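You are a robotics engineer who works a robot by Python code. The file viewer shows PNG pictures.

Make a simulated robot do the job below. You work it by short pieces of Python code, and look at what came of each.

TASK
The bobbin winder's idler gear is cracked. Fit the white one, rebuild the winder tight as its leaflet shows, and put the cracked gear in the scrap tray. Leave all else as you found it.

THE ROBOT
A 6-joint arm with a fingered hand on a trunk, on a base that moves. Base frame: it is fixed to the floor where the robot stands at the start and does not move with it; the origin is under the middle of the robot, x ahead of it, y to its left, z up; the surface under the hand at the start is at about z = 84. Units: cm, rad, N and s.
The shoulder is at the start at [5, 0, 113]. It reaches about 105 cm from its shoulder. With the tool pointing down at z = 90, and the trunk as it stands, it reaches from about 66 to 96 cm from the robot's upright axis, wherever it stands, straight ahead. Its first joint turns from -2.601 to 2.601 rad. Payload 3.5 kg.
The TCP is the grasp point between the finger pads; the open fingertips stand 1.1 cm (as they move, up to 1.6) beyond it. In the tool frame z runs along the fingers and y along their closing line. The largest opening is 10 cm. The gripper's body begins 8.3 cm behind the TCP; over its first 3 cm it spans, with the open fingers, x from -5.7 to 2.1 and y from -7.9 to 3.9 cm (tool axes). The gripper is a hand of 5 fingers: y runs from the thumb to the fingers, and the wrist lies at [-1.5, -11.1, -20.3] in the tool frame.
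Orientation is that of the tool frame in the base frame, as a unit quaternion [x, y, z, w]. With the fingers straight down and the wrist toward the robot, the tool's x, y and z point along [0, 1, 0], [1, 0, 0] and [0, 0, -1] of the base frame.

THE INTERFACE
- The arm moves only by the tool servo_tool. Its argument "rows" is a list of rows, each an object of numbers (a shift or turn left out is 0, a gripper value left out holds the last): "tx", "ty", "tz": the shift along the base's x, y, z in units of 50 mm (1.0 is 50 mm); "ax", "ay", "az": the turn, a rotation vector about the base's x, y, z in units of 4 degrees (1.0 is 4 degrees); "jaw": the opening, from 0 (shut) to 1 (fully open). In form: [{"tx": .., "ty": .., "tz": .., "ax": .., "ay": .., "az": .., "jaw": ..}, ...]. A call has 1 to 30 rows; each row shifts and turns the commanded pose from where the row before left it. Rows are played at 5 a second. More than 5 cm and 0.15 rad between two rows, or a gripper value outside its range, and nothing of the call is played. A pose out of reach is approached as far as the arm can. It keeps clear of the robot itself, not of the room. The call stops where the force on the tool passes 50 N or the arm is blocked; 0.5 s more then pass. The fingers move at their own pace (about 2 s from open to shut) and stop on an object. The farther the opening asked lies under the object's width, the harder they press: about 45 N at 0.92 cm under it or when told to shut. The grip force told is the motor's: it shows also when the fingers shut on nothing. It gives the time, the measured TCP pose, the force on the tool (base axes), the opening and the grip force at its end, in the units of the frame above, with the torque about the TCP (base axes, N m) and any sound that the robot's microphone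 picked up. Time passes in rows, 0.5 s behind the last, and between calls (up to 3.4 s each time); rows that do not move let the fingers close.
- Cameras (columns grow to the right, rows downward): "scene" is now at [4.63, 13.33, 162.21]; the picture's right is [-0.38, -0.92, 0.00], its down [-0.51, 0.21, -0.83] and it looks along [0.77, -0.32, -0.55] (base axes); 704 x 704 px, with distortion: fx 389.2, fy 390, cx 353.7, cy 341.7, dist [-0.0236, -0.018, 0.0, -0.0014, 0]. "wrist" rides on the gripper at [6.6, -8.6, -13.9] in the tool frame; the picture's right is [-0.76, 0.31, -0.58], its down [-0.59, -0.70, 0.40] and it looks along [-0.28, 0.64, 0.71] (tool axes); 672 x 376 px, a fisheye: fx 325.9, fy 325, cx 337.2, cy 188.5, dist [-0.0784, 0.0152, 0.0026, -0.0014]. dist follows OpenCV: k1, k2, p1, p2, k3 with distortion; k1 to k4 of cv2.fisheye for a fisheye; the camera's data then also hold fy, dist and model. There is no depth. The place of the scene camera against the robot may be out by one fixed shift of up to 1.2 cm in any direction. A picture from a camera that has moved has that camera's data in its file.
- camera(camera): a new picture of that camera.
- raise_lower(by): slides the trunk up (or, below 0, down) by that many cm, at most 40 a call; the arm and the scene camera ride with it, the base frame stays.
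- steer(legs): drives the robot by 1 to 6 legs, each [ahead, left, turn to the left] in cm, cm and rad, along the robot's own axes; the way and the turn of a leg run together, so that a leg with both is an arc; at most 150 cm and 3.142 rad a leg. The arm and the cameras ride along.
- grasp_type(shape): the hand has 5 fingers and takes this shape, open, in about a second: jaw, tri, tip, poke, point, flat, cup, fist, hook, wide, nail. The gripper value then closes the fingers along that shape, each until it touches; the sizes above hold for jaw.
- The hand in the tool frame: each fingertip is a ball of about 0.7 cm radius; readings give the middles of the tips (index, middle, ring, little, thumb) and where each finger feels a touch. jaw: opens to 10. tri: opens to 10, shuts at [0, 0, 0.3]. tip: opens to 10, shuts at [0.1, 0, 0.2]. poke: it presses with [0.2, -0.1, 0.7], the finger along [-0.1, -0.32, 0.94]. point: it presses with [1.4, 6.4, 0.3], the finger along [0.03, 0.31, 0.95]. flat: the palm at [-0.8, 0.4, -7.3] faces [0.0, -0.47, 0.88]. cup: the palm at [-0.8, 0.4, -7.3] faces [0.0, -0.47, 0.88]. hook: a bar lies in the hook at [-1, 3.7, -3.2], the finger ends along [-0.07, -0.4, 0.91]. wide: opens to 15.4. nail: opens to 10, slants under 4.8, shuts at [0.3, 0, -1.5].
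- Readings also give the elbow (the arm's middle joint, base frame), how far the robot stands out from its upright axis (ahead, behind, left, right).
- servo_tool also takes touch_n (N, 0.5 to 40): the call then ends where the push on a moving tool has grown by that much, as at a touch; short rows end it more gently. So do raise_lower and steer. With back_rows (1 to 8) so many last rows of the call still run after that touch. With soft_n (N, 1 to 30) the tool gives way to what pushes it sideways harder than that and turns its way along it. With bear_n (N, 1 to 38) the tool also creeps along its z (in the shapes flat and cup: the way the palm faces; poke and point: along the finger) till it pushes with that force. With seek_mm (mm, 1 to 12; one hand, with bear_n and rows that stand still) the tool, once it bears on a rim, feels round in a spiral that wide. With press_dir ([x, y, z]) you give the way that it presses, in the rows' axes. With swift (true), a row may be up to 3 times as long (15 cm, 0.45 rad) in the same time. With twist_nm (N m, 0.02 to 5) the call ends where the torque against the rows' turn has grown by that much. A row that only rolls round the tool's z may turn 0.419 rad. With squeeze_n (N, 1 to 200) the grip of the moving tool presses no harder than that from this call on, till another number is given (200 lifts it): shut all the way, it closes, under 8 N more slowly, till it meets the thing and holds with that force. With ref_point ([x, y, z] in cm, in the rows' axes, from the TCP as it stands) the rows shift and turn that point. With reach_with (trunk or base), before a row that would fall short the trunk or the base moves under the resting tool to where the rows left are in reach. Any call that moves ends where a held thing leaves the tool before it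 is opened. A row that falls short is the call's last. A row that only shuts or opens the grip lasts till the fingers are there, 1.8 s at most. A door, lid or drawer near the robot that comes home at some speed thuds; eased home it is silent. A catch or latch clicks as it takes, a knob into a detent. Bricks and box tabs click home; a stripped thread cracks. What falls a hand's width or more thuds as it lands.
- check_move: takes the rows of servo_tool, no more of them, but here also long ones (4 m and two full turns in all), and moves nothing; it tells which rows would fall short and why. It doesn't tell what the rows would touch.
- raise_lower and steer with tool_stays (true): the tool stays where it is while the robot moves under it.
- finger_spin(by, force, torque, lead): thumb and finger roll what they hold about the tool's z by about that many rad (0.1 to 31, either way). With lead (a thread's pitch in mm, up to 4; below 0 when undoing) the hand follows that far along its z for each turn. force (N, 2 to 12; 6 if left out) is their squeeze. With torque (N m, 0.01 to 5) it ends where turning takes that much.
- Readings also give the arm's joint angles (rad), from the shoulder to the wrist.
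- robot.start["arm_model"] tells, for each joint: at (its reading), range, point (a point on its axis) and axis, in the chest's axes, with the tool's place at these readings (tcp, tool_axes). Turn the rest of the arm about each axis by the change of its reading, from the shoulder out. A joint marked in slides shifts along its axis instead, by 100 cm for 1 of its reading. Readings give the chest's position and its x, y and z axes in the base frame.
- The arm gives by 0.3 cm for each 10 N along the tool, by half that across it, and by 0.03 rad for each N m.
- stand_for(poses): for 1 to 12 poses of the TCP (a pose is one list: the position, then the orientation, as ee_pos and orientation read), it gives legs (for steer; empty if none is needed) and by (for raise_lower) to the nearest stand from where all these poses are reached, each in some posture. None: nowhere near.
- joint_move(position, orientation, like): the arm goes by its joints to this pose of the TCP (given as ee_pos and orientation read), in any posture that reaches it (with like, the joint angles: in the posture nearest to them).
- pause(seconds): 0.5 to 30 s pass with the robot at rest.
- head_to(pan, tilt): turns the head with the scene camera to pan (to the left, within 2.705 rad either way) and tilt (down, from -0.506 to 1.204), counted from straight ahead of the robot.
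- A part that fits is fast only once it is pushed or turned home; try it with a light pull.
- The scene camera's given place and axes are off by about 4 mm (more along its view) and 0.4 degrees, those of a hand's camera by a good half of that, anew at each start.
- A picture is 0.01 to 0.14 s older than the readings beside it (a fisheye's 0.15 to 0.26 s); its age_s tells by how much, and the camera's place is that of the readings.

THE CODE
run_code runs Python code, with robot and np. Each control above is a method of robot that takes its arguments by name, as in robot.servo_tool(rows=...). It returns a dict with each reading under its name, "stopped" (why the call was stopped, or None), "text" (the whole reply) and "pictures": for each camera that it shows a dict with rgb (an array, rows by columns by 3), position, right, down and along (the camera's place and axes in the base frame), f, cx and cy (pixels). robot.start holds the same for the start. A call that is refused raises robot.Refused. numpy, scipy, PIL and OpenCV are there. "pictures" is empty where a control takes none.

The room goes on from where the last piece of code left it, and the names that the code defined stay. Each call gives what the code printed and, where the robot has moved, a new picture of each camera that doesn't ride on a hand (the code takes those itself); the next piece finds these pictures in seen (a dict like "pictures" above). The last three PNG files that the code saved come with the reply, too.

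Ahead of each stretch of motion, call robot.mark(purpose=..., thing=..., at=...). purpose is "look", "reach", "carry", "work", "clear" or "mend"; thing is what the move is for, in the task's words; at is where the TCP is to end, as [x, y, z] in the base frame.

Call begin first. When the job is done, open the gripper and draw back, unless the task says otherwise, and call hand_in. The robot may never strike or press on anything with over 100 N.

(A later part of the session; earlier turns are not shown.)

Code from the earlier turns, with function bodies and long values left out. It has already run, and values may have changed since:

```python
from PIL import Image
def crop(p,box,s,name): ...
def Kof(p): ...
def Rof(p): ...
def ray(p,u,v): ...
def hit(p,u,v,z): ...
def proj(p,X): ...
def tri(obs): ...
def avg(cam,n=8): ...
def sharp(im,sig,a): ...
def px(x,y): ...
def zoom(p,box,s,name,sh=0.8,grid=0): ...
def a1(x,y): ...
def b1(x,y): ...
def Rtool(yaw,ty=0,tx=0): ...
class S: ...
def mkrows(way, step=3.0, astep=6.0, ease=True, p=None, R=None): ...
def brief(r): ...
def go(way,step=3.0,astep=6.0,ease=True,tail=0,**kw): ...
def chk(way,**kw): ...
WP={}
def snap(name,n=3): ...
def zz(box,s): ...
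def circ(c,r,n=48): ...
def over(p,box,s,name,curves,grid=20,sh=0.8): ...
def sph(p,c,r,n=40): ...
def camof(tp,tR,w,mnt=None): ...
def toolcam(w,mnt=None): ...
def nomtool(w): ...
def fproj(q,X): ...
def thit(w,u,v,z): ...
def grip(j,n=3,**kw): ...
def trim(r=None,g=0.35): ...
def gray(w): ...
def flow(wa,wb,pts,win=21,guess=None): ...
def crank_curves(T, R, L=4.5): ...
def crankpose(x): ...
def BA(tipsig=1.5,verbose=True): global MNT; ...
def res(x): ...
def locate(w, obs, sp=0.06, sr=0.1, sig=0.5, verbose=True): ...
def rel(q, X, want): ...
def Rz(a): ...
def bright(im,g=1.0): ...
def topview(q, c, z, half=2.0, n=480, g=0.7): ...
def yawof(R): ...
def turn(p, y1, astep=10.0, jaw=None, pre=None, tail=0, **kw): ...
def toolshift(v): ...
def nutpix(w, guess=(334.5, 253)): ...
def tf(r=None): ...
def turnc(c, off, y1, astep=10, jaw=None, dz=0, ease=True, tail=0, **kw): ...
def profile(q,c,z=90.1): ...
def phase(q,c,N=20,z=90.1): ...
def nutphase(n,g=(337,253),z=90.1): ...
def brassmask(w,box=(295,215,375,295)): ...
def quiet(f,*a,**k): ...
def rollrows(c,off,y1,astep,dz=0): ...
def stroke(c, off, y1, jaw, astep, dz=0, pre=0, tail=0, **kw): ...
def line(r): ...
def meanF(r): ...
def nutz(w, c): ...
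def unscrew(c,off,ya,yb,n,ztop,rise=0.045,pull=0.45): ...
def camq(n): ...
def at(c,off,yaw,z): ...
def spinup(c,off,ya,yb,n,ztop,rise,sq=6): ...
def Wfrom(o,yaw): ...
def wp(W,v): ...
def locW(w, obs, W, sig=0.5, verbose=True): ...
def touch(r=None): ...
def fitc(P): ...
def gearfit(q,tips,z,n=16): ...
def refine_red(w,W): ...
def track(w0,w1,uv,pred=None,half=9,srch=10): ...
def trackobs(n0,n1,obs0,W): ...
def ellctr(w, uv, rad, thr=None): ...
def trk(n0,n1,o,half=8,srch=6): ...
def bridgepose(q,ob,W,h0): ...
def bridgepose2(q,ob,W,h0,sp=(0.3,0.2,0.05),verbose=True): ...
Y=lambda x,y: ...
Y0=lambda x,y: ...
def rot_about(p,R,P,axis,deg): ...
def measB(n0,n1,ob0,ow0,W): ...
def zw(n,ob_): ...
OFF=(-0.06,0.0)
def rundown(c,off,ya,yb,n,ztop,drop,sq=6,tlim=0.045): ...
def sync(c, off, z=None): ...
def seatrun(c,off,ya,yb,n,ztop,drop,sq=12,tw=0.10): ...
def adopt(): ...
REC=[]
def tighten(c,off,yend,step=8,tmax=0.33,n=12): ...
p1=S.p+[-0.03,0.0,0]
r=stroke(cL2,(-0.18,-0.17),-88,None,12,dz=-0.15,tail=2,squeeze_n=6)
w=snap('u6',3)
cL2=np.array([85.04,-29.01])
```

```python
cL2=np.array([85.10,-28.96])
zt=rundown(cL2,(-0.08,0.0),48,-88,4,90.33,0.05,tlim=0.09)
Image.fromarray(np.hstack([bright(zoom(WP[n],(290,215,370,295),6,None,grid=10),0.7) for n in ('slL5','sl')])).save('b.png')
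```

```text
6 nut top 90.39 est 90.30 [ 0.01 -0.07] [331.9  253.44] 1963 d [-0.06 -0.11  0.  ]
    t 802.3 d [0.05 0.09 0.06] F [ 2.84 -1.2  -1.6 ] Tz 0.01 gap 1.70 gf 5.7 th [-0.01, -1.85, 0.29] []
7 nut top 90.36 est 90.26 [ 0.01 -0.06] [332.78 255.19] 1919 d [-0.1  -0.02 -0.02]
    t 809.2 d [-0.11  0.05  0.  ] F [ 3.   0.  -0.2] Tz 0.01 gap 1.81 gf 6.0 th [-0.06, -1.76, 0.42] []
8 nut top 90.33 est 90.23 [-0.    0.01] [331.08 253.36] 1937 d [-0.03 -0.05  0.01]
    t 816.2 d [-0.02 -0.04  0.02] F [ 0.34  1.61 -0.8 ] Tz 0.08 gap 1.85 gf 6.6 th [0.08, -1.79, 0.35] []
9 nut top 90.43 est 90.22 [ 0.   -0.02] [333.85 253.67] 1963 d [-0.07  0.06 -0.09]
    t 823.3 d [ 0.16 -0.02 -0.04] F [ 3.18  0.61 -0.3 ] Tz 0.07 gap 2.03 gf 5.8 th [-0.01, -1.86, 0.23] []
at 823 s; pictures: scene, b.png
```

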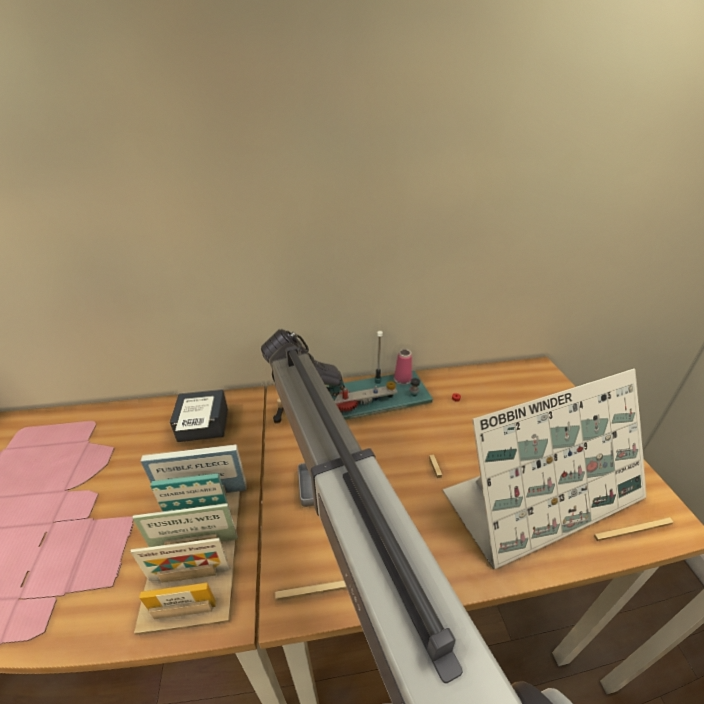

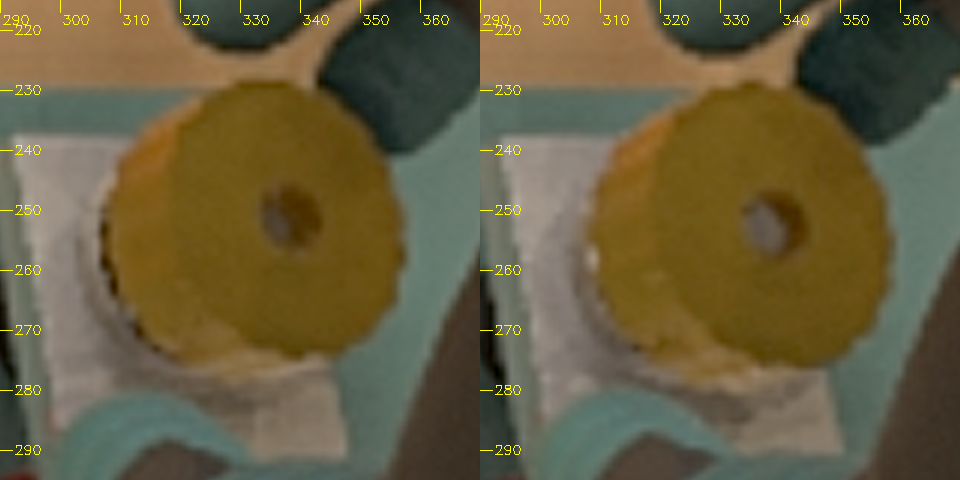

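```python
cL2=np.array([85.12,-28.98])
zt=seatrun(cL2,(-0.07,0.0),48,-88,3,90.16,0.047)
w=snap('v0',3);w['free']=False
print(S.last['text'])
Image.fromarray(np.hstack([bright(zoom(WP[n],(290,215,370,295),6,None,grid=10),0.7) for n in ('sl','v0')])).save('b.png')
```

```text
10 nut top 90.09 est 90.11 [-0.02  0.11] [331.76 252.1 ] 1977 d [-0.14  0.03 -0.11]
    t 830.3 d [ 0.02  0.11 -0.17] F [ 1.27 -1.86 -0.6 ] Tz 0.13 gap 1.88 gf 12.3 th [0.07, -1.85, 0.38] ['stopped in row 11: the torque grew by the amount asked; the commanded pose is now the measured one'] yaw -56.2
time: 830.3
ee_pos: [85.21, -28.87, 89.6]
orientation: [0.957, 0.291, 0.004, -0.001]
force: [1.2, 1.9, 0.6]
wrist_torque: [0.0, -0.01, 0.13]
finger_gap: 1.88
grip_force: 12.3
shape: tri
fingertips: [[0.81, 1.33, 0.27], [-0.76, 1.58, 0.44], [-2.26, -1.9, -5.48], [-3.18, -1.73, -6.27], [0.07, -1.85, 0.38]]
touch: [[0.5, 0.91, 0.32], [-0.74, 1.07, 0.42], -, -, [0.01, -1.19, 0.32]]
joint angles: [0.038, 1.529, 0.0, 0.223, -0.555, -1.169, 1.075]
elbow: [67.77, -20.24, 110.02]
joints allow a turn about the tool's z of: [1.047, -2.443]
trunk travel left (down, up): [-62.5, 8.5]
robot x, y, heading: [2.53, -17.79, 0.004]
stands out: [86.7, 32.3, 31.0, 31.0]
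chest position: [2.53, -18.05, 112.95]
chest axes: [[1.0, 0.0018, 0.0002], [-0.0018, 1.0, -0.0007], [-0.0002, 0.0007, 1.0]]
head pan, tilt: [-0.393, 0.586]
stopped in row 11: the torque grew by the amount asked; the commanded pose is now the measured one
at 830 s; pictures: scene, b.png
```

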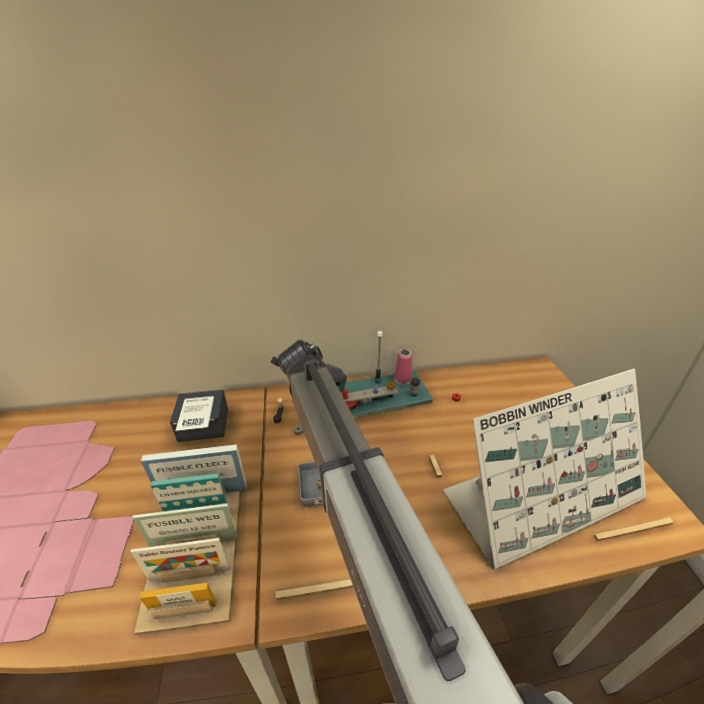

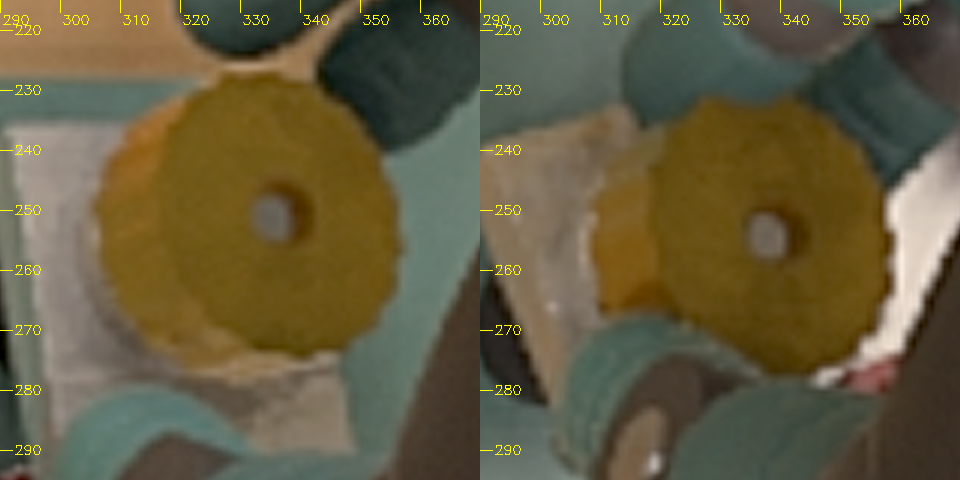

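```python
adopt()
cT=np.array([85.10,-28.99]);OT=(-0.02,0.08)
r=stroke(cT,OT,46,0.35,16,dz=89.72-S.p[2])
r=stroke(cT,OT,41,None,4,tail=2);brief(r)
w=snap('v1',3);uv=nutpix(w,(336,251));e=thit(w,*(uv+[1.1,-0.2]),-(90.12-r['ee_pos'][2]));print(uv,e)
Image.fromarray(bright(zoom(w,(280,200,390,310),6,None,grid=10),0.7)).save('b.png')
```

```text
t 835.2 pos [84.93, -29.03, 89.88] d [-0.1  -0.    0.16] drot [ 0.    0.   -0.18] F [-0.4, 0.2, 0.2] T [0.0, -0.02, -0.01] gap 3.46 gf 0.0 stop None
   > mean force: [-0.38, 0.21, -0.42]
   > joints allow a turn about the tool's z of: [2.793, -0.698]
[335.02 251.53] [-0.08  0.05 -0.24]
at 835 s; pictures: scene, b.png
```

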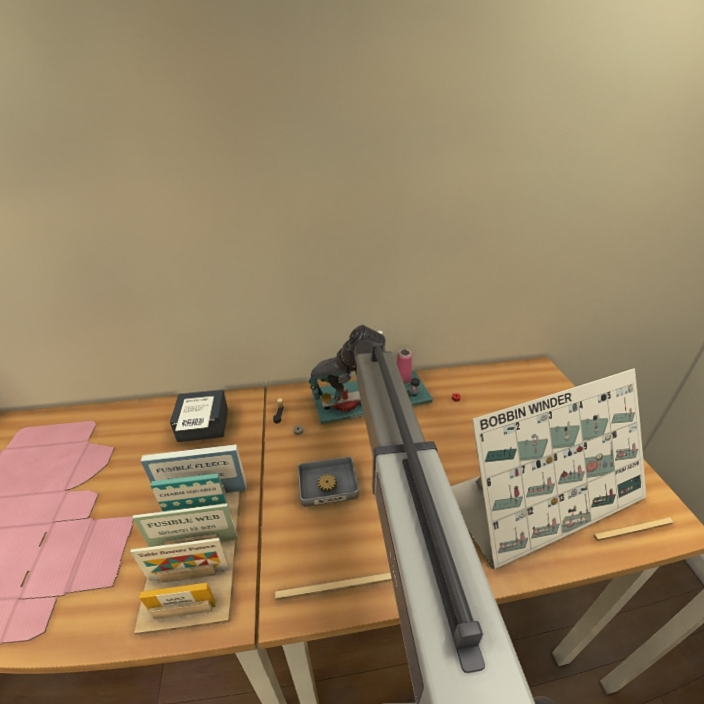

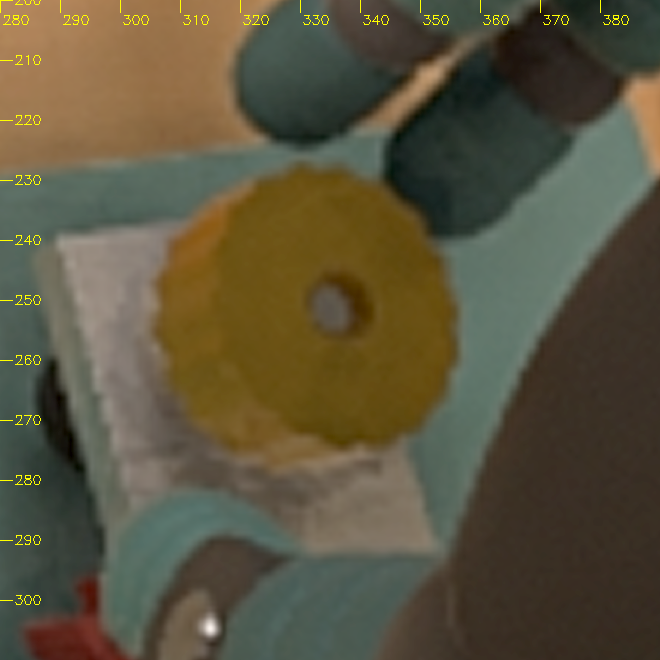

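```python
S.p=S.p+[-0.06,0,0.16];cT=cT+[-0.06,0]
r=go([(S.p+[0,0,-0.18],None,None)],step=0.2,ease=False)
r=grip(0.0,n=1,squeeze_n=45);print(line(r))
def tighten2(c,off,yend,step=8,tmax=0.33,n=12):
    c=np.array(c,float)
    for i in range(n):
        y=yawof(S.R)-step
        if y<yend-0.1: break
        r=stroke(c,off,y,None,4,tail=1);T=r['wrist_torque'][2];F=tf(r)
        REC.append((y,T,F));print('%.0f'%y,line(r),r['fingertips'][0],r['fingertips'][1])
        if T>=tmax or np.hypot(F[0],F[1])>7.0 or abs(r['fingertips'][4][0])>0.6 or r['stopped']: break
        if abs(F[1])>2.0: c=c+toolshift([0,0.012*F[1]])[:2]
    return c
if np.hypot(*r['force'][:2])<7: cT=tighten2(cT,OT,-88,n=8,step=8,tmax=0.39)
w=snap('v2',2);w['free']=False
Image.fromarray(np.hstack([bright(zoom(WP[n],(280,200,390,310),6,None,grid=10),0.7) for n in ('v1','v2')])).save('b.png')
```

```text
t 835.7 pos [85.03, -29.02, 89.82] d [0.06 0.01 0.12] drot [ 0.    0.   -0.18] F [0.3, -0.3, 0.4] T [-0.03, -0.03, 0.03] gap 3.46 gf 0.0 stop None
   > joints allow a turn about the tool's z of: [2.793, -0.698]
t 837.8 pos [85.07, -29.09, 89.58] d [ 0.1  -0.06 -0.12] drot [ 0.1  -0.05 -0.18] F [0.8, -1.3, -0.7] T [0.04, -0.01, -0.07] gap 1.04 gf 45.1 stop None
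   > mean force: [0.55, -0.26, 0.08]
   > touch: [[0.82, 1.16, 0.44], [-0.66, 1.01, 0.36], -, -, [0.1, -1.12, 0.2]]
   > joints allow a turn about the tool's z of: [2.793, -0.698]
[[0.99, 1.45, 0.42], [-0.93, 1.17, 0.3], [-2.3, -2.01, -5.1], [-3.12, -1.82, -6.12], [0.06, -1.54, 0.17]]
t 837.8 d [ 0.1  -0.06 -0.12] F [-1.51 -0.25  0.7 ] Tz -0.07 gap 1.04 gf 45.1 th [0.06, -1.54, 0.17] []
33 t 839.3 d [-0.03  0.09 -0.07] F [ 1.93 -0.77  0.3 ] Tz -0.03 gap 1.08 gf 44.7 th [-0.24, -1.51, 0.19] [] [1.02, 1.3, 0.31] [-1.03, 1.41, 0.28]
25 t 840.6 d [-0.03  0.13 -0.06] F [ 3.96 -2.35  0.2 ] Tz 0.12 gap 0.89 gf 44.9 th [-0.41, -1.52, 0.2] [] [0.95, 1.23, 0.34] [-1.03, 1.41, 0.28]
17 t 841.9 d [ 0.06  0.08 -0.07] F [ 3.29 -0.15  0.9 ] Tz 0.15 gap 0.89 gf 45.2 th [-0.3, -1.5, 0.22] [] [1.17, 1.19, 0.31] [-1.03, 1.41, 0.28]
9 t 843.2 d [ 0.02 -0.02 -0.01] F [0.65 1.62 0.5 ] Tz 0.18 gap 0.93 gf 45.5 th [0.25, -1.61, 0.15] [] [1.01, 1.24, 0.32] [-0.97, 1.18, 0.31]
1 t 844.3 d [ 0.03 -0.06 -0.01] F [ 0.56  2.41 -0.3 ] Tz 0.14 gap 1.00 gf 45.4 th [0.61, -1.52, 0.24] [] [0.92, 1.3, 0.43] [-0.97, 1.18, 0.31]
at 844 s; pictures: scene, b.png
```

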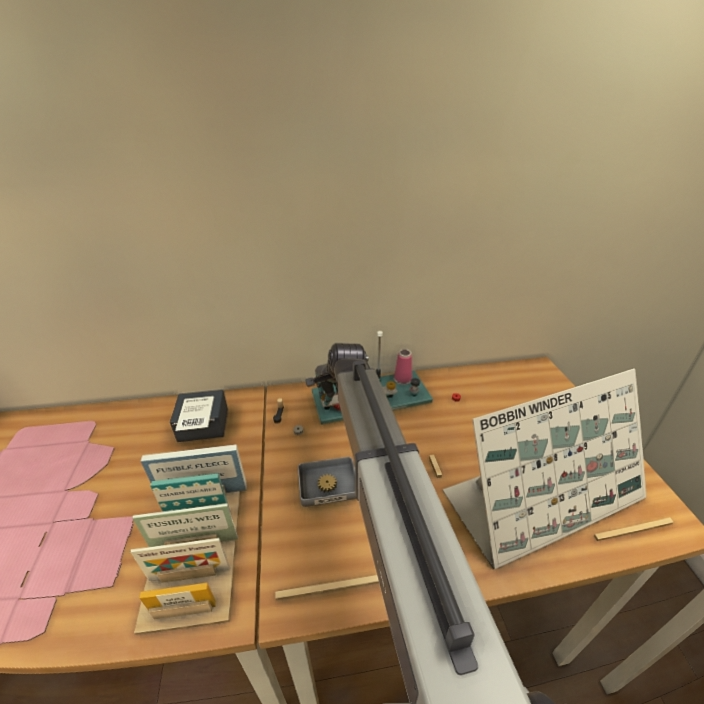

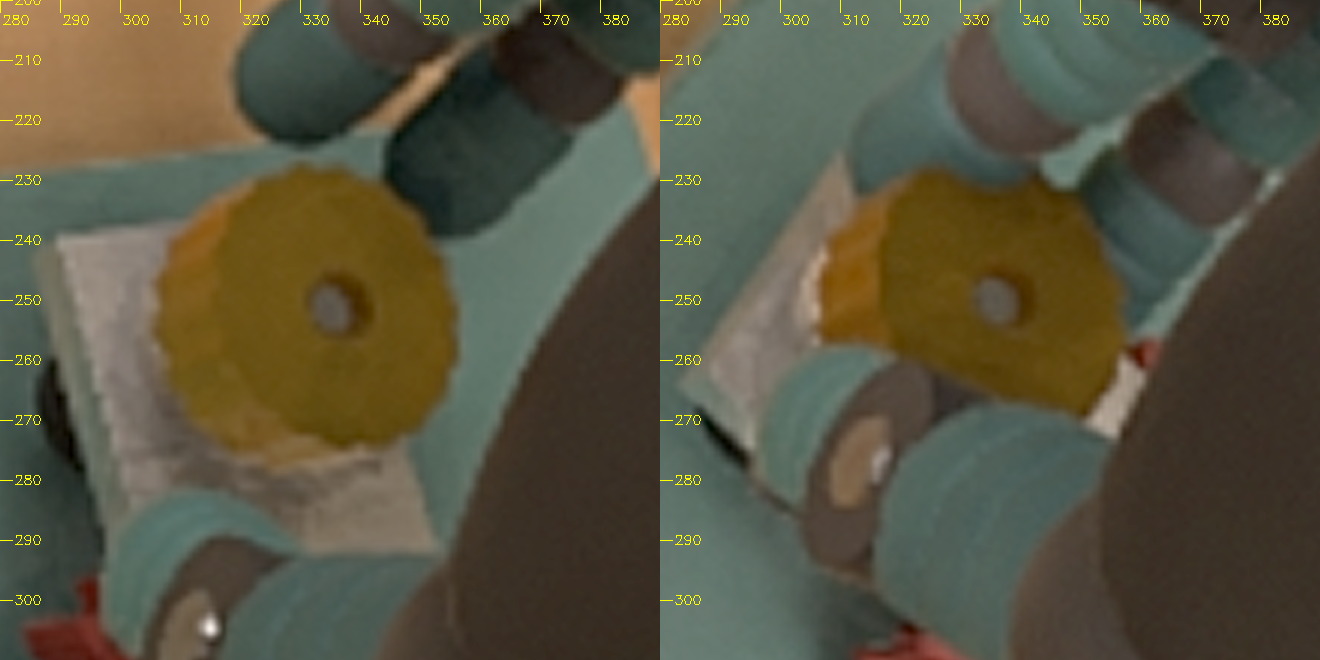

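```python
def tighten2(c,off,yend,step=8,tmax=0.33,n=12):
    c=np.array(c,float)
    for i in range(n):
        y=yawof(S.R)-step
        if y<yend-0.1: break
        r=stroke(c,off,y,None,4,tail=1);T=r['wrist_torque'][2];F=tf(r)
        REC.append((y,T,F));print('%.0f'%y,line(r),r['fingertips'][0],r['fingertips'][1])
        th=r['fingertips'][4][0]
        if T>=tmax or np.hypot(F[0],F[1])>7.0 or th>0.75 or th<-0.6 or r['stopped']: break
        if abs(F[1])>2.0: c=c+toolshift([0,0.012*F[1]])[:2]
    return c
cT=tighten2(cT,OT,-88,n=11,step=8,tmax=0.39)
w=snap('v3',2);w['free']=False
Image.fromarray(np.hstack([bright(zoom(WP[n],(280,200,390,310),6,None,grid=10),0.7) for n in ('v2','v3')])).save('b.png')
```

```text
-7 t 845.6 d [ 0.02  0.16 -0.01] F [ 4.37 -2.15  0.4 ] Tz 0.09 gap 0.89 gf 45.0 th [0.18, -1.41, 0.24] [] [0.96, 1.17, 0.38] [-1.0, 1.36, 0.46]
-15 t 846.9 d [ 0.02  0.16 -0.06] F [ 5.05 -1.25  0.3 ] Tz 0.09 gap 0.81 gf 44.7 th [-0.15, -1.53, 0.2] [] [0.96, 1.17, 0.38] [-0.97, 1.44, 0.4]
-23 t 848.0 d [ 0.12  0.39 -0.04] F [ 8.28 -1.99 -0.2 ] Tz 0.10 gap 0.71 gf 45.4 th [-0.44, -1.49, 0.17] [] [1.02, 1.01, 0.27] [-0.86, 1.63, 0.4]
at 848 s; pictures: scene, b.png
```

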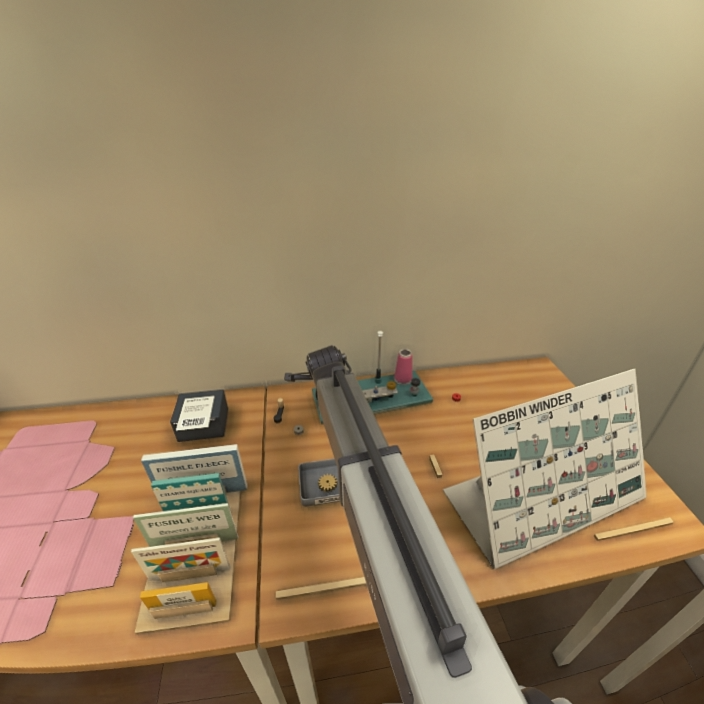

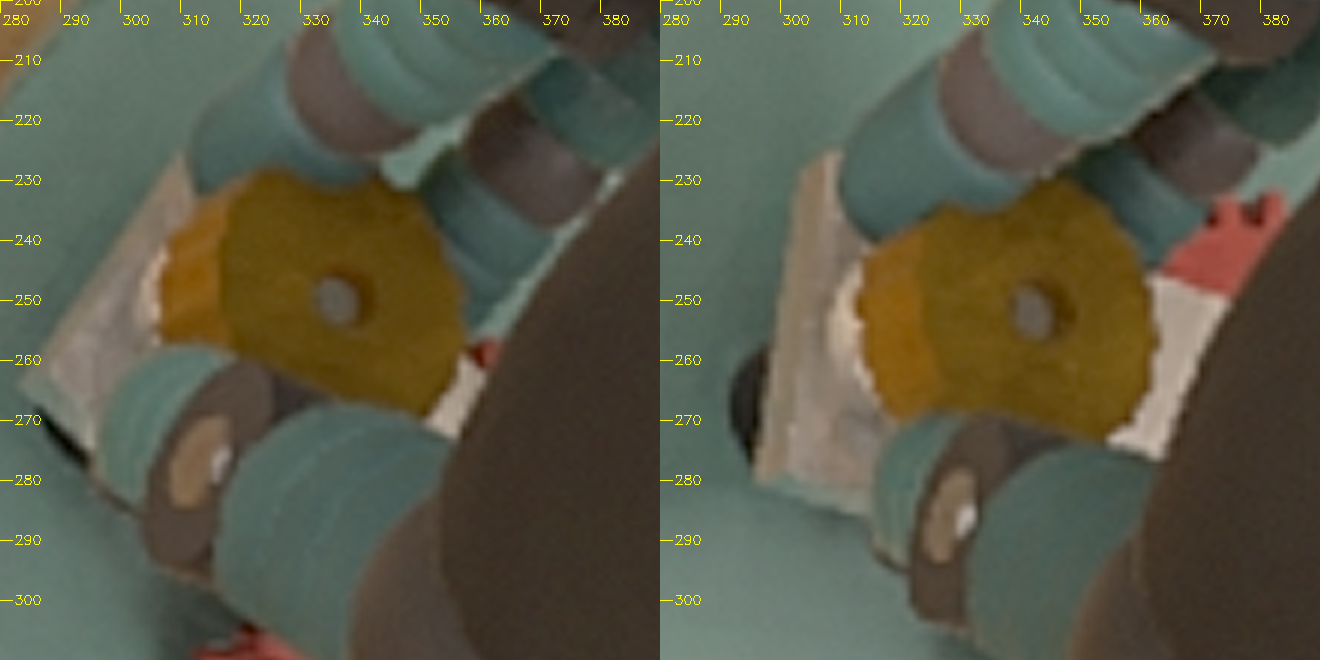

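```python
OT=np.array(OT,float)
def tighten3(c,off,yend,step=8,tmax=0.33,n=12,fmax=8.5):
    c=np.array(c,float);off=np.array(off,float)
    for i in range(n):
        F=tf(S.last)
        off[0]+=np.clip(0.012*(F[0]-1.0),-0.08,0.10)
        if abs(F[1])>2.0: off[1]-=0.012*F[1]
        y=yawof(S.R)-step
        if y<yend-0.1: break
        r=stroke(c,off,y,None,4,tail=1);T=r['wrist_torque'][2];F=tf(r)
        REC.append((y,T,F));print('%.0f'%y,off,line(r),r['fingertips'][0],r['fingertips'][1])
        th=r['fingertips'][4][0]
        if T>=tmax or np.hypot(F[0],F[1])>fmax or th>0.75 or th<-0.65 or r['stopped']: break
    return off
OT=tighten3(cT,OT,-88,n=2,step=4,tmax=0.39,fmax=9)
w=snap('v4',2);w['free']=False
Image.fromarray(np.hstack([bright(zoom(WP[n],(280,200,390,310),6,None,grid=10),0.7) for n in ('v3','v4')])).save('b.png')
```

```text
-27 [0.07 0.08] t 849.1 d [ 0.17  0.46 -0.03] F [ 8.79 -2.35  0.5 ] Tz 0.24 gap 0.65 gf 45.5 th [-0.42, -1.54, 0.23] [] [1.02, 1.01, 0.27] [-0.86, 1.63, 0.4]
at 849 s; pictures: scene, b.png
```

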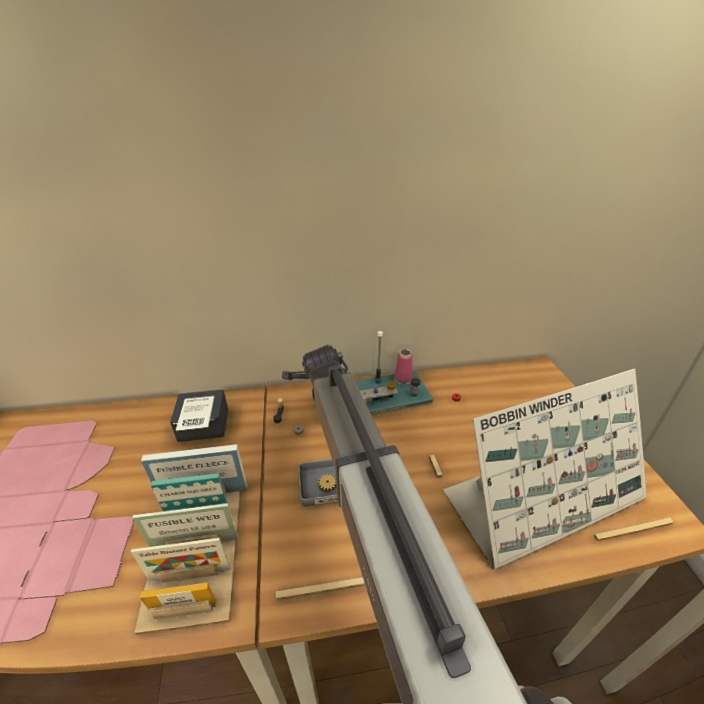

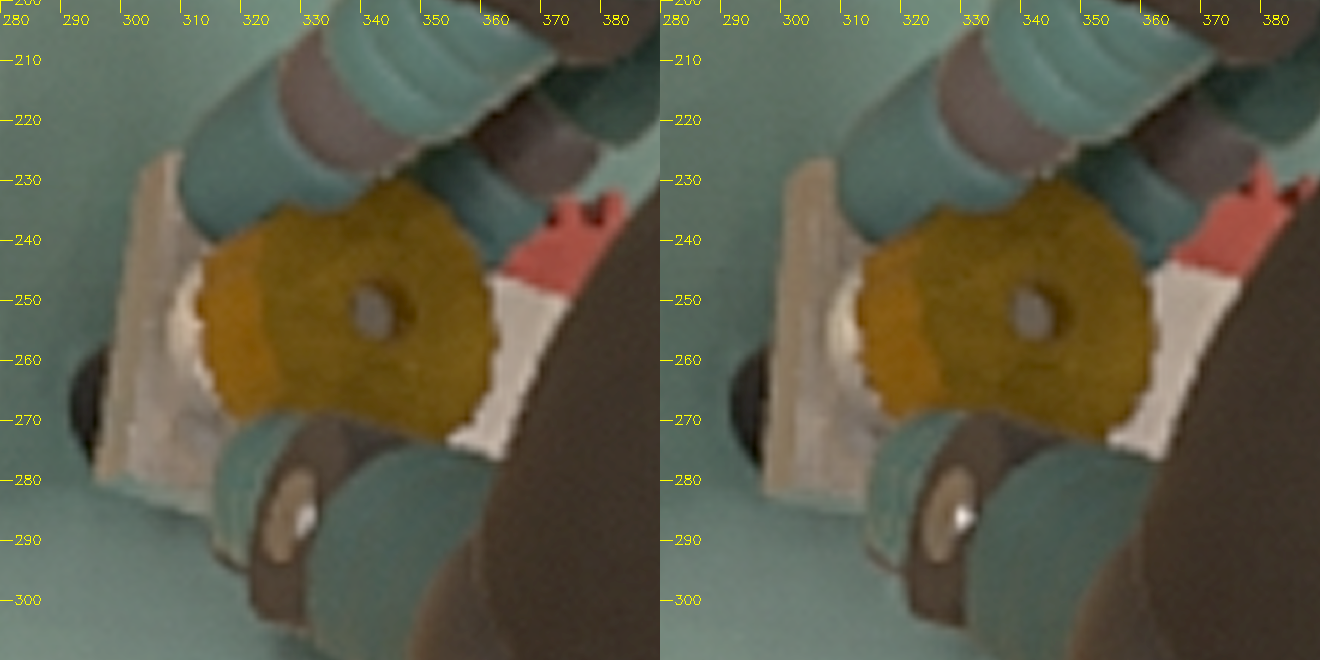

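```python
robot.mark(purpose="mend",thing="left thumb nut",at=[85.05,-29.0,89.75])
OT=np.array([0.0,0.09])
r=stroke(cT,OT,33,0.35,15,dz=89.76-S.p[2])
r=stroke(cT,OT,28,None,4,tail=2);brief(r)
w=snap('v5',3);uv=nutpix(w,(336,251));e=thit(w,*(uv+[1.1,-0.2]),-(90.12-r['ee_pos'][2]));print(uv,e,nutphase('v5'),nutphase('v1'))
Image.fromarray(bright(zoom(w,(280,200,390,310),6,None,grid=10),0.7)).save('b.png')
```

```text
t 854.6 pos [85.08, -29.01, 89.78] d [0.17 0.03 0.02] drot [ 0.08 -0.31 -0.01] F [-1.1, -0.9, -0.2] T [0.0, 0.01, 0.04] gap 3.58 gf 0.0 stop None
   > mean force: [-0.16, 0.19, 0.36]
   > joints allow a turn about the tool's z of: [2.443, -1.047]
[334.89 248.61] [ 0.04  0.13 -0.34] [4.303, 0.012, 271.0] [2.795, 0.012, 272.0]
at 855 s; pictures: scene, b.png
```

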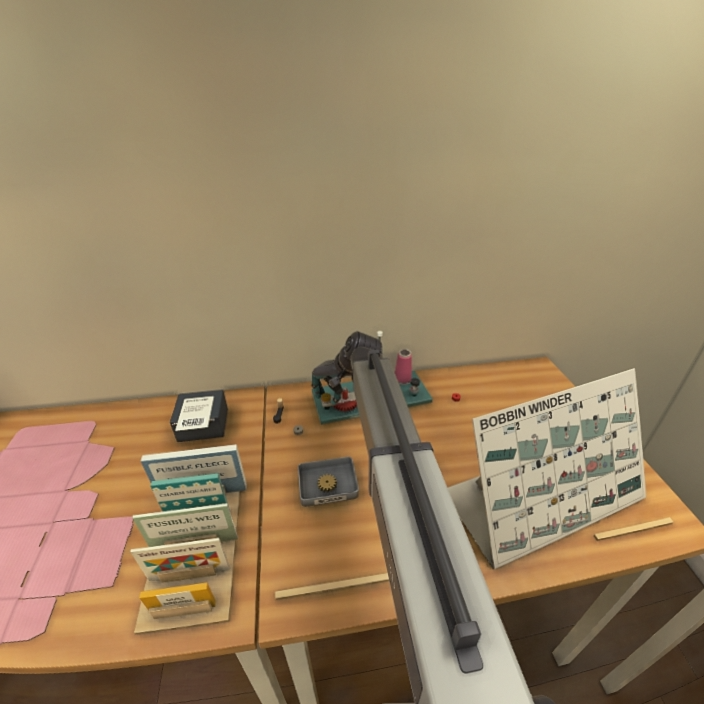

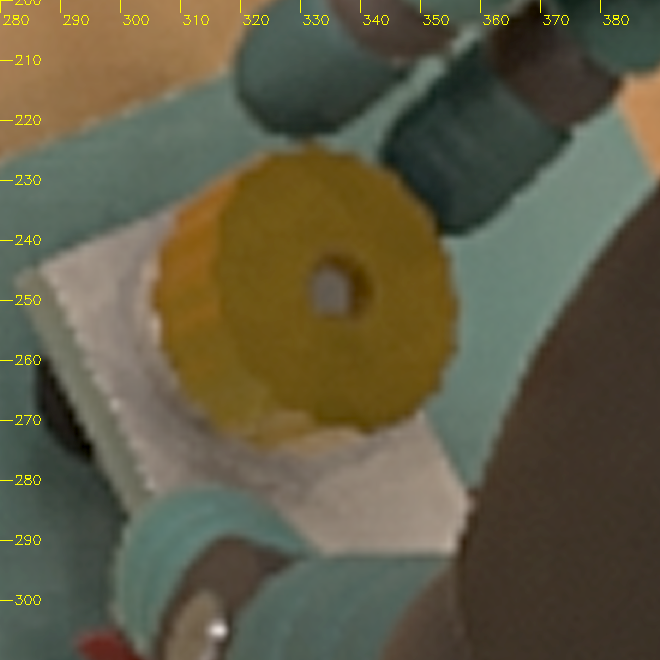

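```python
robot.mark(purpose="work",thing="left thumb nut",at=S.p.tolist())
r=grip(0.0,n=1,squeeze_n=45);print(line(r))
if np.hypot(*r['force'][:2])<7: OT=tighten3(cT,OT,-88,n=12,step=7,tmax=0.39,fmax=7.5)
w=snap('v6',2);w['free']=False
Image.fromarray(np.hstack([bright(zoom(WP[n],(280,200,390,310),6,None,grid=10),0.7) for n in ('v5','v6')])).save('b.png')
```

```text
t 856.5 pos [85.16, -29.3, 89.58] d [ 0.25 -0.26 -0.18] drot [-0.02 -0.26 -0.1 ] F [2.2, -4.1, 0.3] T [0.05, -0.09, -0.04] gap 1.17 gf 44.7 stop None
   > mean force: [1.4, -0.91, 0.05]
   > touch: [[0.93, 1.37, 0.38], [-0.69, 0.84, 0.33], -, -, [0.13, -1.08, 0.18]]
   > joints allow a turn about the tool's z of: [2.443, -1.047]
[[1.02, 1.74, 0.44], [-1.02, 1.24, 0.36], [-2.32, -1.87, -4.92], [-3.1, -1.79, -5.78], [0.1, -1.37, 0.25]]
t 856.5 d [ 0.25 -0.26 -0.18] F [-4.65  0.02 -0.3 ] Tz -0.04 gap 1.17 gf 44.7 th [0.1, -1.37, 0.25] []
21 [-0.07  0.09] t 857.8 d [ 0.29 -0.23 -0.06] F [-6.66  3.12 -0.9 ] Tz -0.01 gap 1.21 gf 45.4 th [-0.13, -1.41, 0.17] [] [1.02, 1.55, 0.42] [-0.88, 1.34, 0.28]
14 [-0.15  0.05] t 858.8 d [ 0.14 -0.19 -0.07] F [-6.86  3.13 -0.1 ] Tz 0.04 gap 1.21 gf 44.8 th [-0.43, -1.48, 0.14] [] [1.02, 1.55, 0.42] [-0.88, 1.34, 0.28]
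at 859 s; pictures: scene, b.png
```

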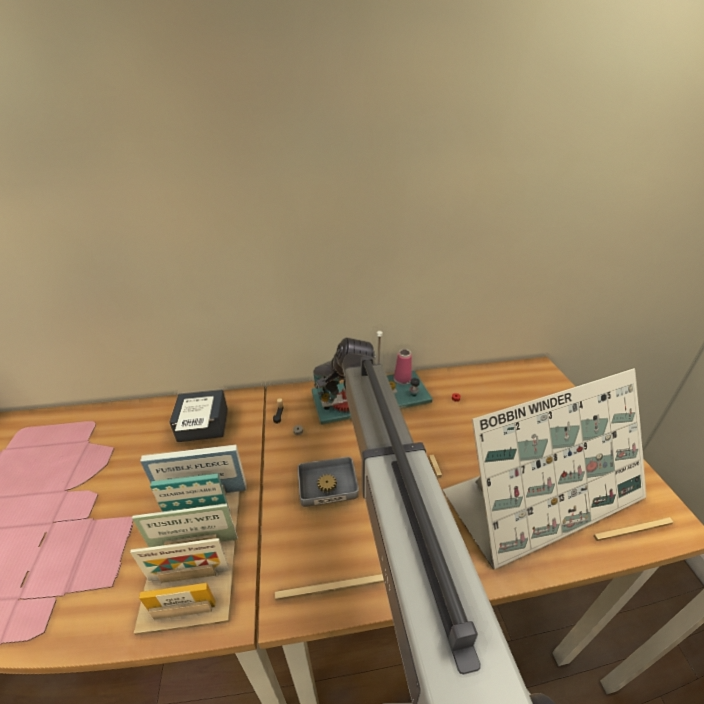

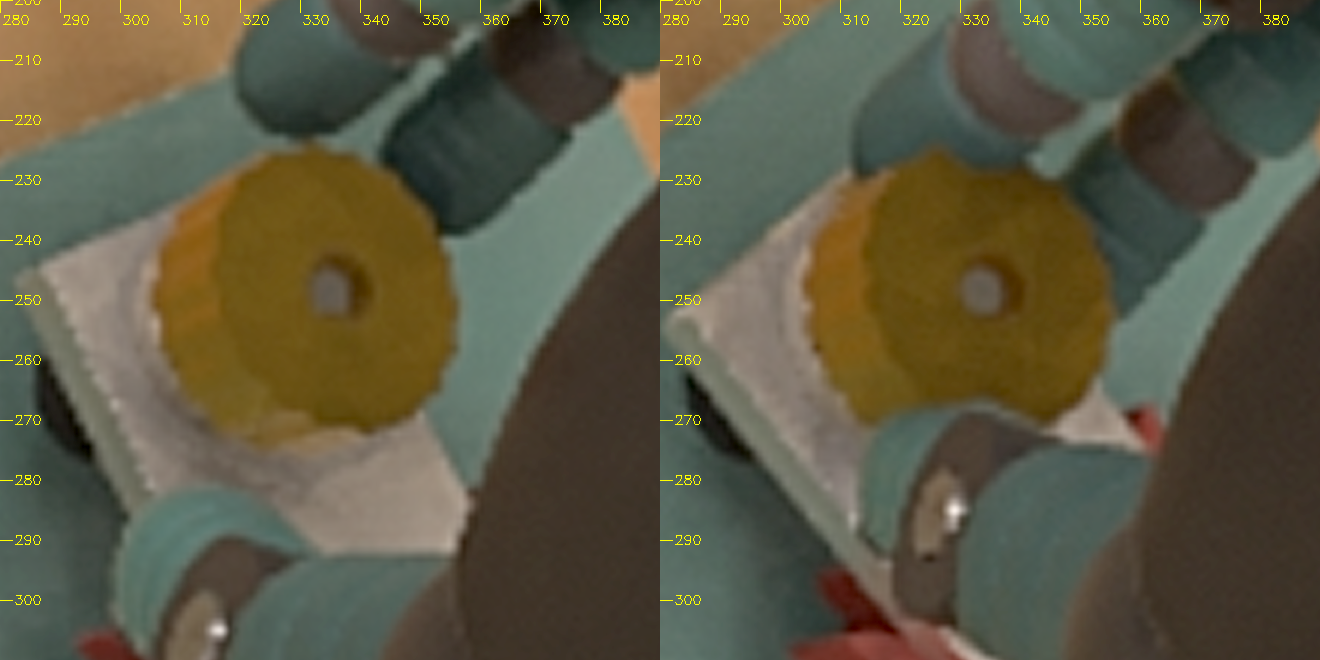

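```python
robot.mark(purpose="mend",thing="left thumb nut",at=[85.05,-29.0,89.75])
OT=np.array([-0.13,0.07])
r=stroke(cT,OT,25,0.35,8,dz=89.78-S.p[2])
r=stroke(cT,OT,21,None,4,tail=2);brief(r)
w=snap('v7',3);uv=nutpix(w,(336,251));e=thit(w,*(uv+[1.1,-0.2]),-(90.12-r['ee_pos'][2]));print(uv,e,nutphase('v7'))
Image.fromarray(bright(zoom(w,(280,200,390,310),6,None,grid=10),0.7)).save('b.png')
```

```text
t 862.7 pos [84.82, -29.1, 89.76] d [-0.06 -0.2  -0.02] drot [-0.03  0.16 -0.06] F [-0.7, -0.3, 0.8] T [0.0, 0.01, 0.01] gap 3.56 gf 0.0 stop None
   > mean force: [-0.16, 0.2, -0.52]
   > joints allow a turn about the tool's z of: [2.443, -1.047]
[335.7  248.64] [ 0.    0.14 -0.36] [3.341, 0.013, 274.0]
at 863 s; pictures: scene, b.png
```

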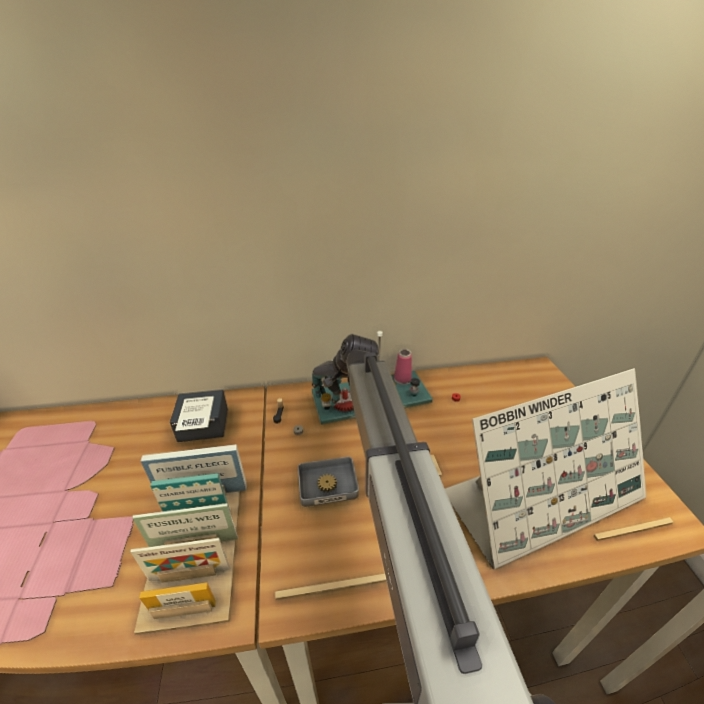

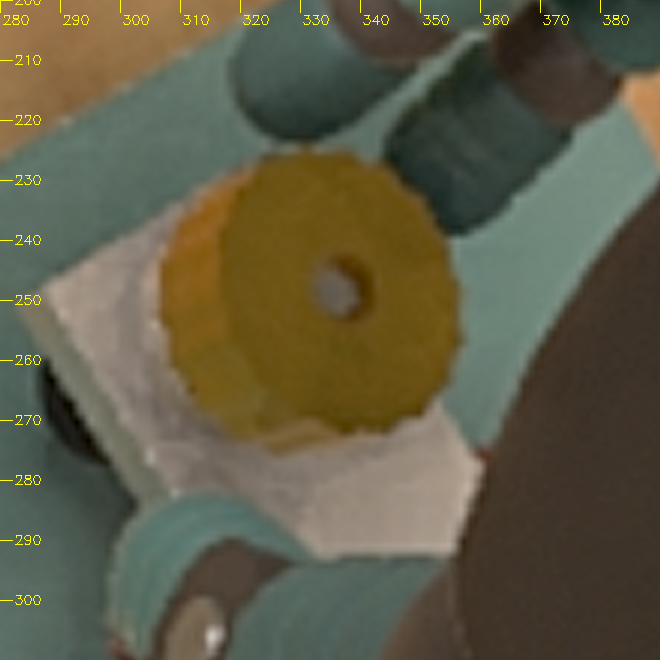

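```python
robot.mark(purpose="work",thing="left thumb nut",at=S.p.tolist())
OT=np.array([-0.22,0.04])
r=stroke(cT,OT,19,None,4,tail=1);brief(r)
w=snap('v8',2);uv=nutpix(w,(336,251));e=thit(w,*(uv+[1.1,-0.2]),-(90.12-r['ee_pos'][2]));print(uv,e)
r=grip(0.0,n=1,squeeze_n=45);print(line(r))
w=snap('v9',2);w['free']=False;print(nutpix(w,(338,251)))
Image.fromarray(np.hstack([bright(zoom(WP[n],(280,200,390,310),6,None,grid=10),0.7) for n in ('v8','v9')])).save('b.png')
```

```text
t 863.2 pos [84.81, -29.01, 89.81] d [-0.07 -0.21  0.03] drot [ 0.07  0.09 -0.04] F [-0.6, -0.2, -0.1] T [-0.03, -0.02, 0.0] gap 3.56 gf 0.1 stop None
   > joints allow a turn about the tool's z of: [2.269, -1.047]
[336.36 249.83] [-0.08  0.14 -0.31]
t 865.1 pos [84.8, -29.0, 89.7] d [-0.08 -0.2  -0.08] drot [-0.03  0.16  0.12] F [-2.6, 2.3, 0.4] T [0.03, -0.09, 0.08] gap 1.28 gf 45.4 stop None
   > mean force: [-0.38, 0.6, 0.03]
   > touch: [[0.74, 0.98, 0.24], [-0.87, 1.2, 0.37], -, -, [-0.1, -1.02, 0.2]]
   > joints allow a turn about the tool's z of: [2.269, -1.047]
[[1.0, 1.23, 0.34], [-0.97, 1.52, 0.38], [-2.31, -1.9, -5.02], [-3.17, -1.8, -5.99], [-0.16, -1.44, 0.24]]
t 865.1 d [-0.08 -0.2  -0.08] F [ 3.02 -1.71 -0.4 ] Tz 0.08 gap 1.28 gf 45.4 th [-0.16, -1.44, 0.24] []
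[339.57 250.75]
at 865 s; pictures: scene, b.png
```

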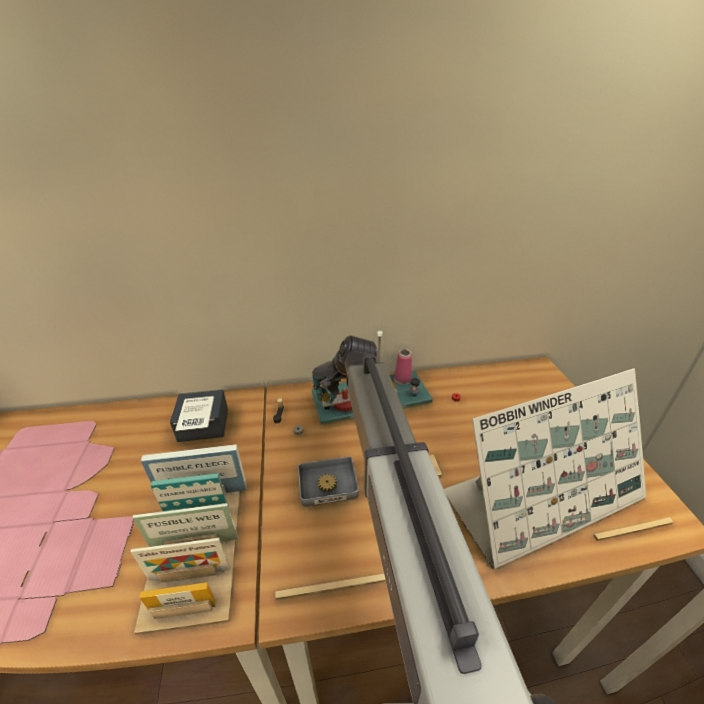

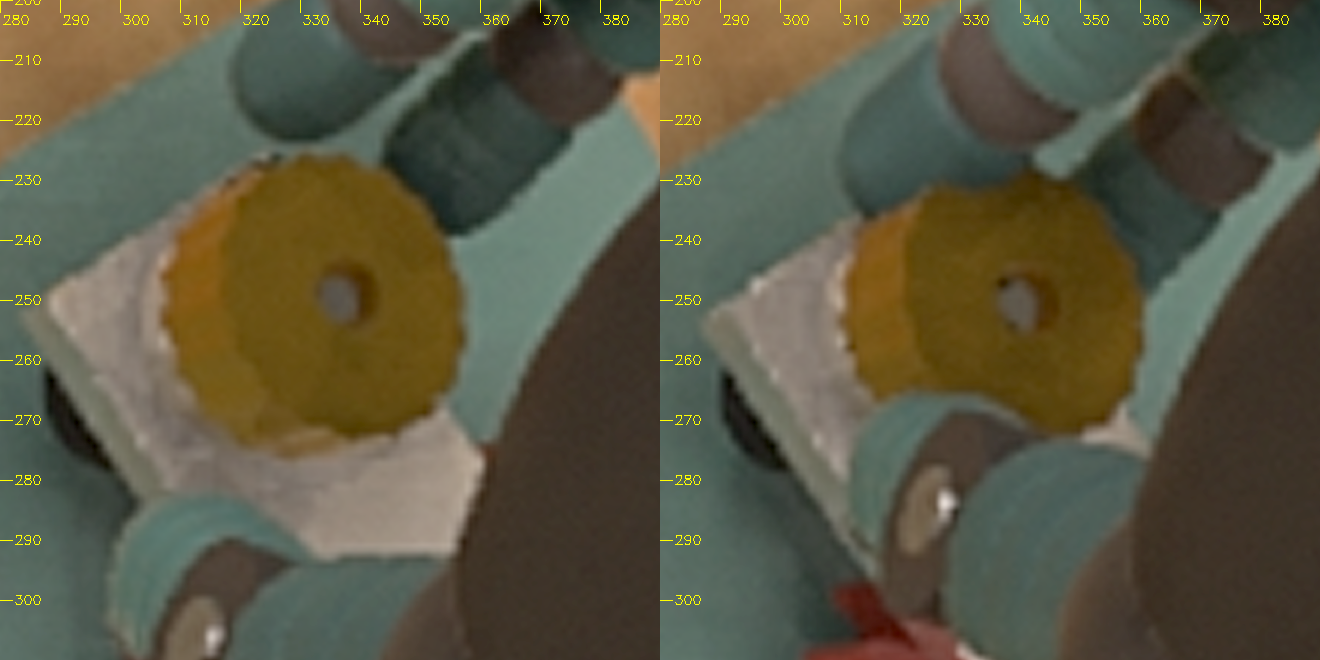

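```python
def tighten4(c,off,yend,step=7,tmax=0.39,n=12,fmax=8.5,u0=339.3):
    c=np.array(c,float);off=np.array(off,float);u=nutpix(snap('tt',1),(339,251))[0]
    for i in range(n):
        F=tf(S.last)
        off[0]+=np.clip(0.04*(u-u0),-0.06,0.10)
        if abs(F[1])>2.0: off[1]-=0.012*F[1]
        y=yawof(S.R)-step
        if y<yend-0.1: break
        r=stroke(c,off,y,None,4,tail=1);T=r['wrist_torque'][2];F=tf(r)
        u=nutpix(snap('tt',2),(339,251))[0]
        REC.append((y,T,F));print('%.0f u %.1f'%(y,u),off,line(r),r['fingertips'][0],r['fingertips'][1])
        th=r['fingertips'][4][0]
        if T>=tmax or np.hypot(F[0],F[1])>fmax or th>0.75 or th<-0.68 or r['stopped']: break
    return off
OT=tighten4(cT,OT+[0.05,0],-60,n=11)
Image.fromarray(np.hstack([bright(zoom(WP[n],(280,200,390,310),6,None,grid=10),0.7) for n in ('v9','tt')])).save('b.png')
```

```text
12 u 339.9 [-0.16  0.04] t 866.4 d [-0.11 -0.13 -0.1 ] F [ 3.5  -2.02  0.5 ] Tz 0.20 gap 1.35 gf 44.8 th [-0.31, -1.35, 0.15] [] [1.0, 1.23, 0.34] [-0.95, 1.58, 0.36]
5 u 338.6 [-0.14  0.06] t 867.5 d [-0.07 -0.15 -0.08] F [ 3.28 -3.13 -1.  ] Tz 0.16 gap 1.32 gf 45.1 th [-0.05, -1.59, 0.3] [] [1.07, 1.32, 0.35] [-1.03, 1.47, 0.33]
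-2 u 338.7 [-0.16  0.1 ] t 868.6 d [-0.04 -0.17 -0.09] F [ 1.79 -0.36 -0.3 ] Tz 0.20 gap 1.32 gf 45.3 th [-0.05, -1.59, 0.3] [] [0.96, 1.28, 0.35] [-1.03, 1.47, 0.33]
-9 u 338.9 [-0.19  0.1 ] t 869.8 d [ 0.    0.11 -0.14] F [ 4.   -2.25 -0.2 ] Tz 0.31 gap 1.31 gf 45.1 th [-0.08, -1.5, 0.22] [] [0.96, 1.28, 0.35] [-1.03, 1.47, 0.33]
-16 u 340.7 [-0.2   0.13] t 871.0 d [ 0.06  0.13 -0.06] F [ 5.2  -3.26  0.1 ] Tz 0.31 gap 1.23 gf 45.2 th [-0.44, -1.53, 0.24] [] [0.92, 1.17, 0.28] [-0.91, 1.63, 0.31]
-23 u 339.8 [-0.15  0.17] t 872.1 d [ 0.09  0.11 -0.05] F [ 4.3  -2.15 -0.3 ] Tz 0.38 gap 1.21 gf 45.3 th [-0.24, -1.39, 0.26] [] [0.92, 1.17, 0.28] [-0.89, 1.49, 0.33]
-30 u 338.0 [-0.13  0.19] t 873.2 d [ 0.18 -0.12 -0.07] F [ 4.33 -2.5   0.  ] Tz 0.39 gap 1.22 gf 44.6 th [0.16, -1.49, 0.17] [] [1.06, 1.28, 0.35] [-1.03, 1.46, 0.26]
at 873 s; pictures: scene, b.png
```

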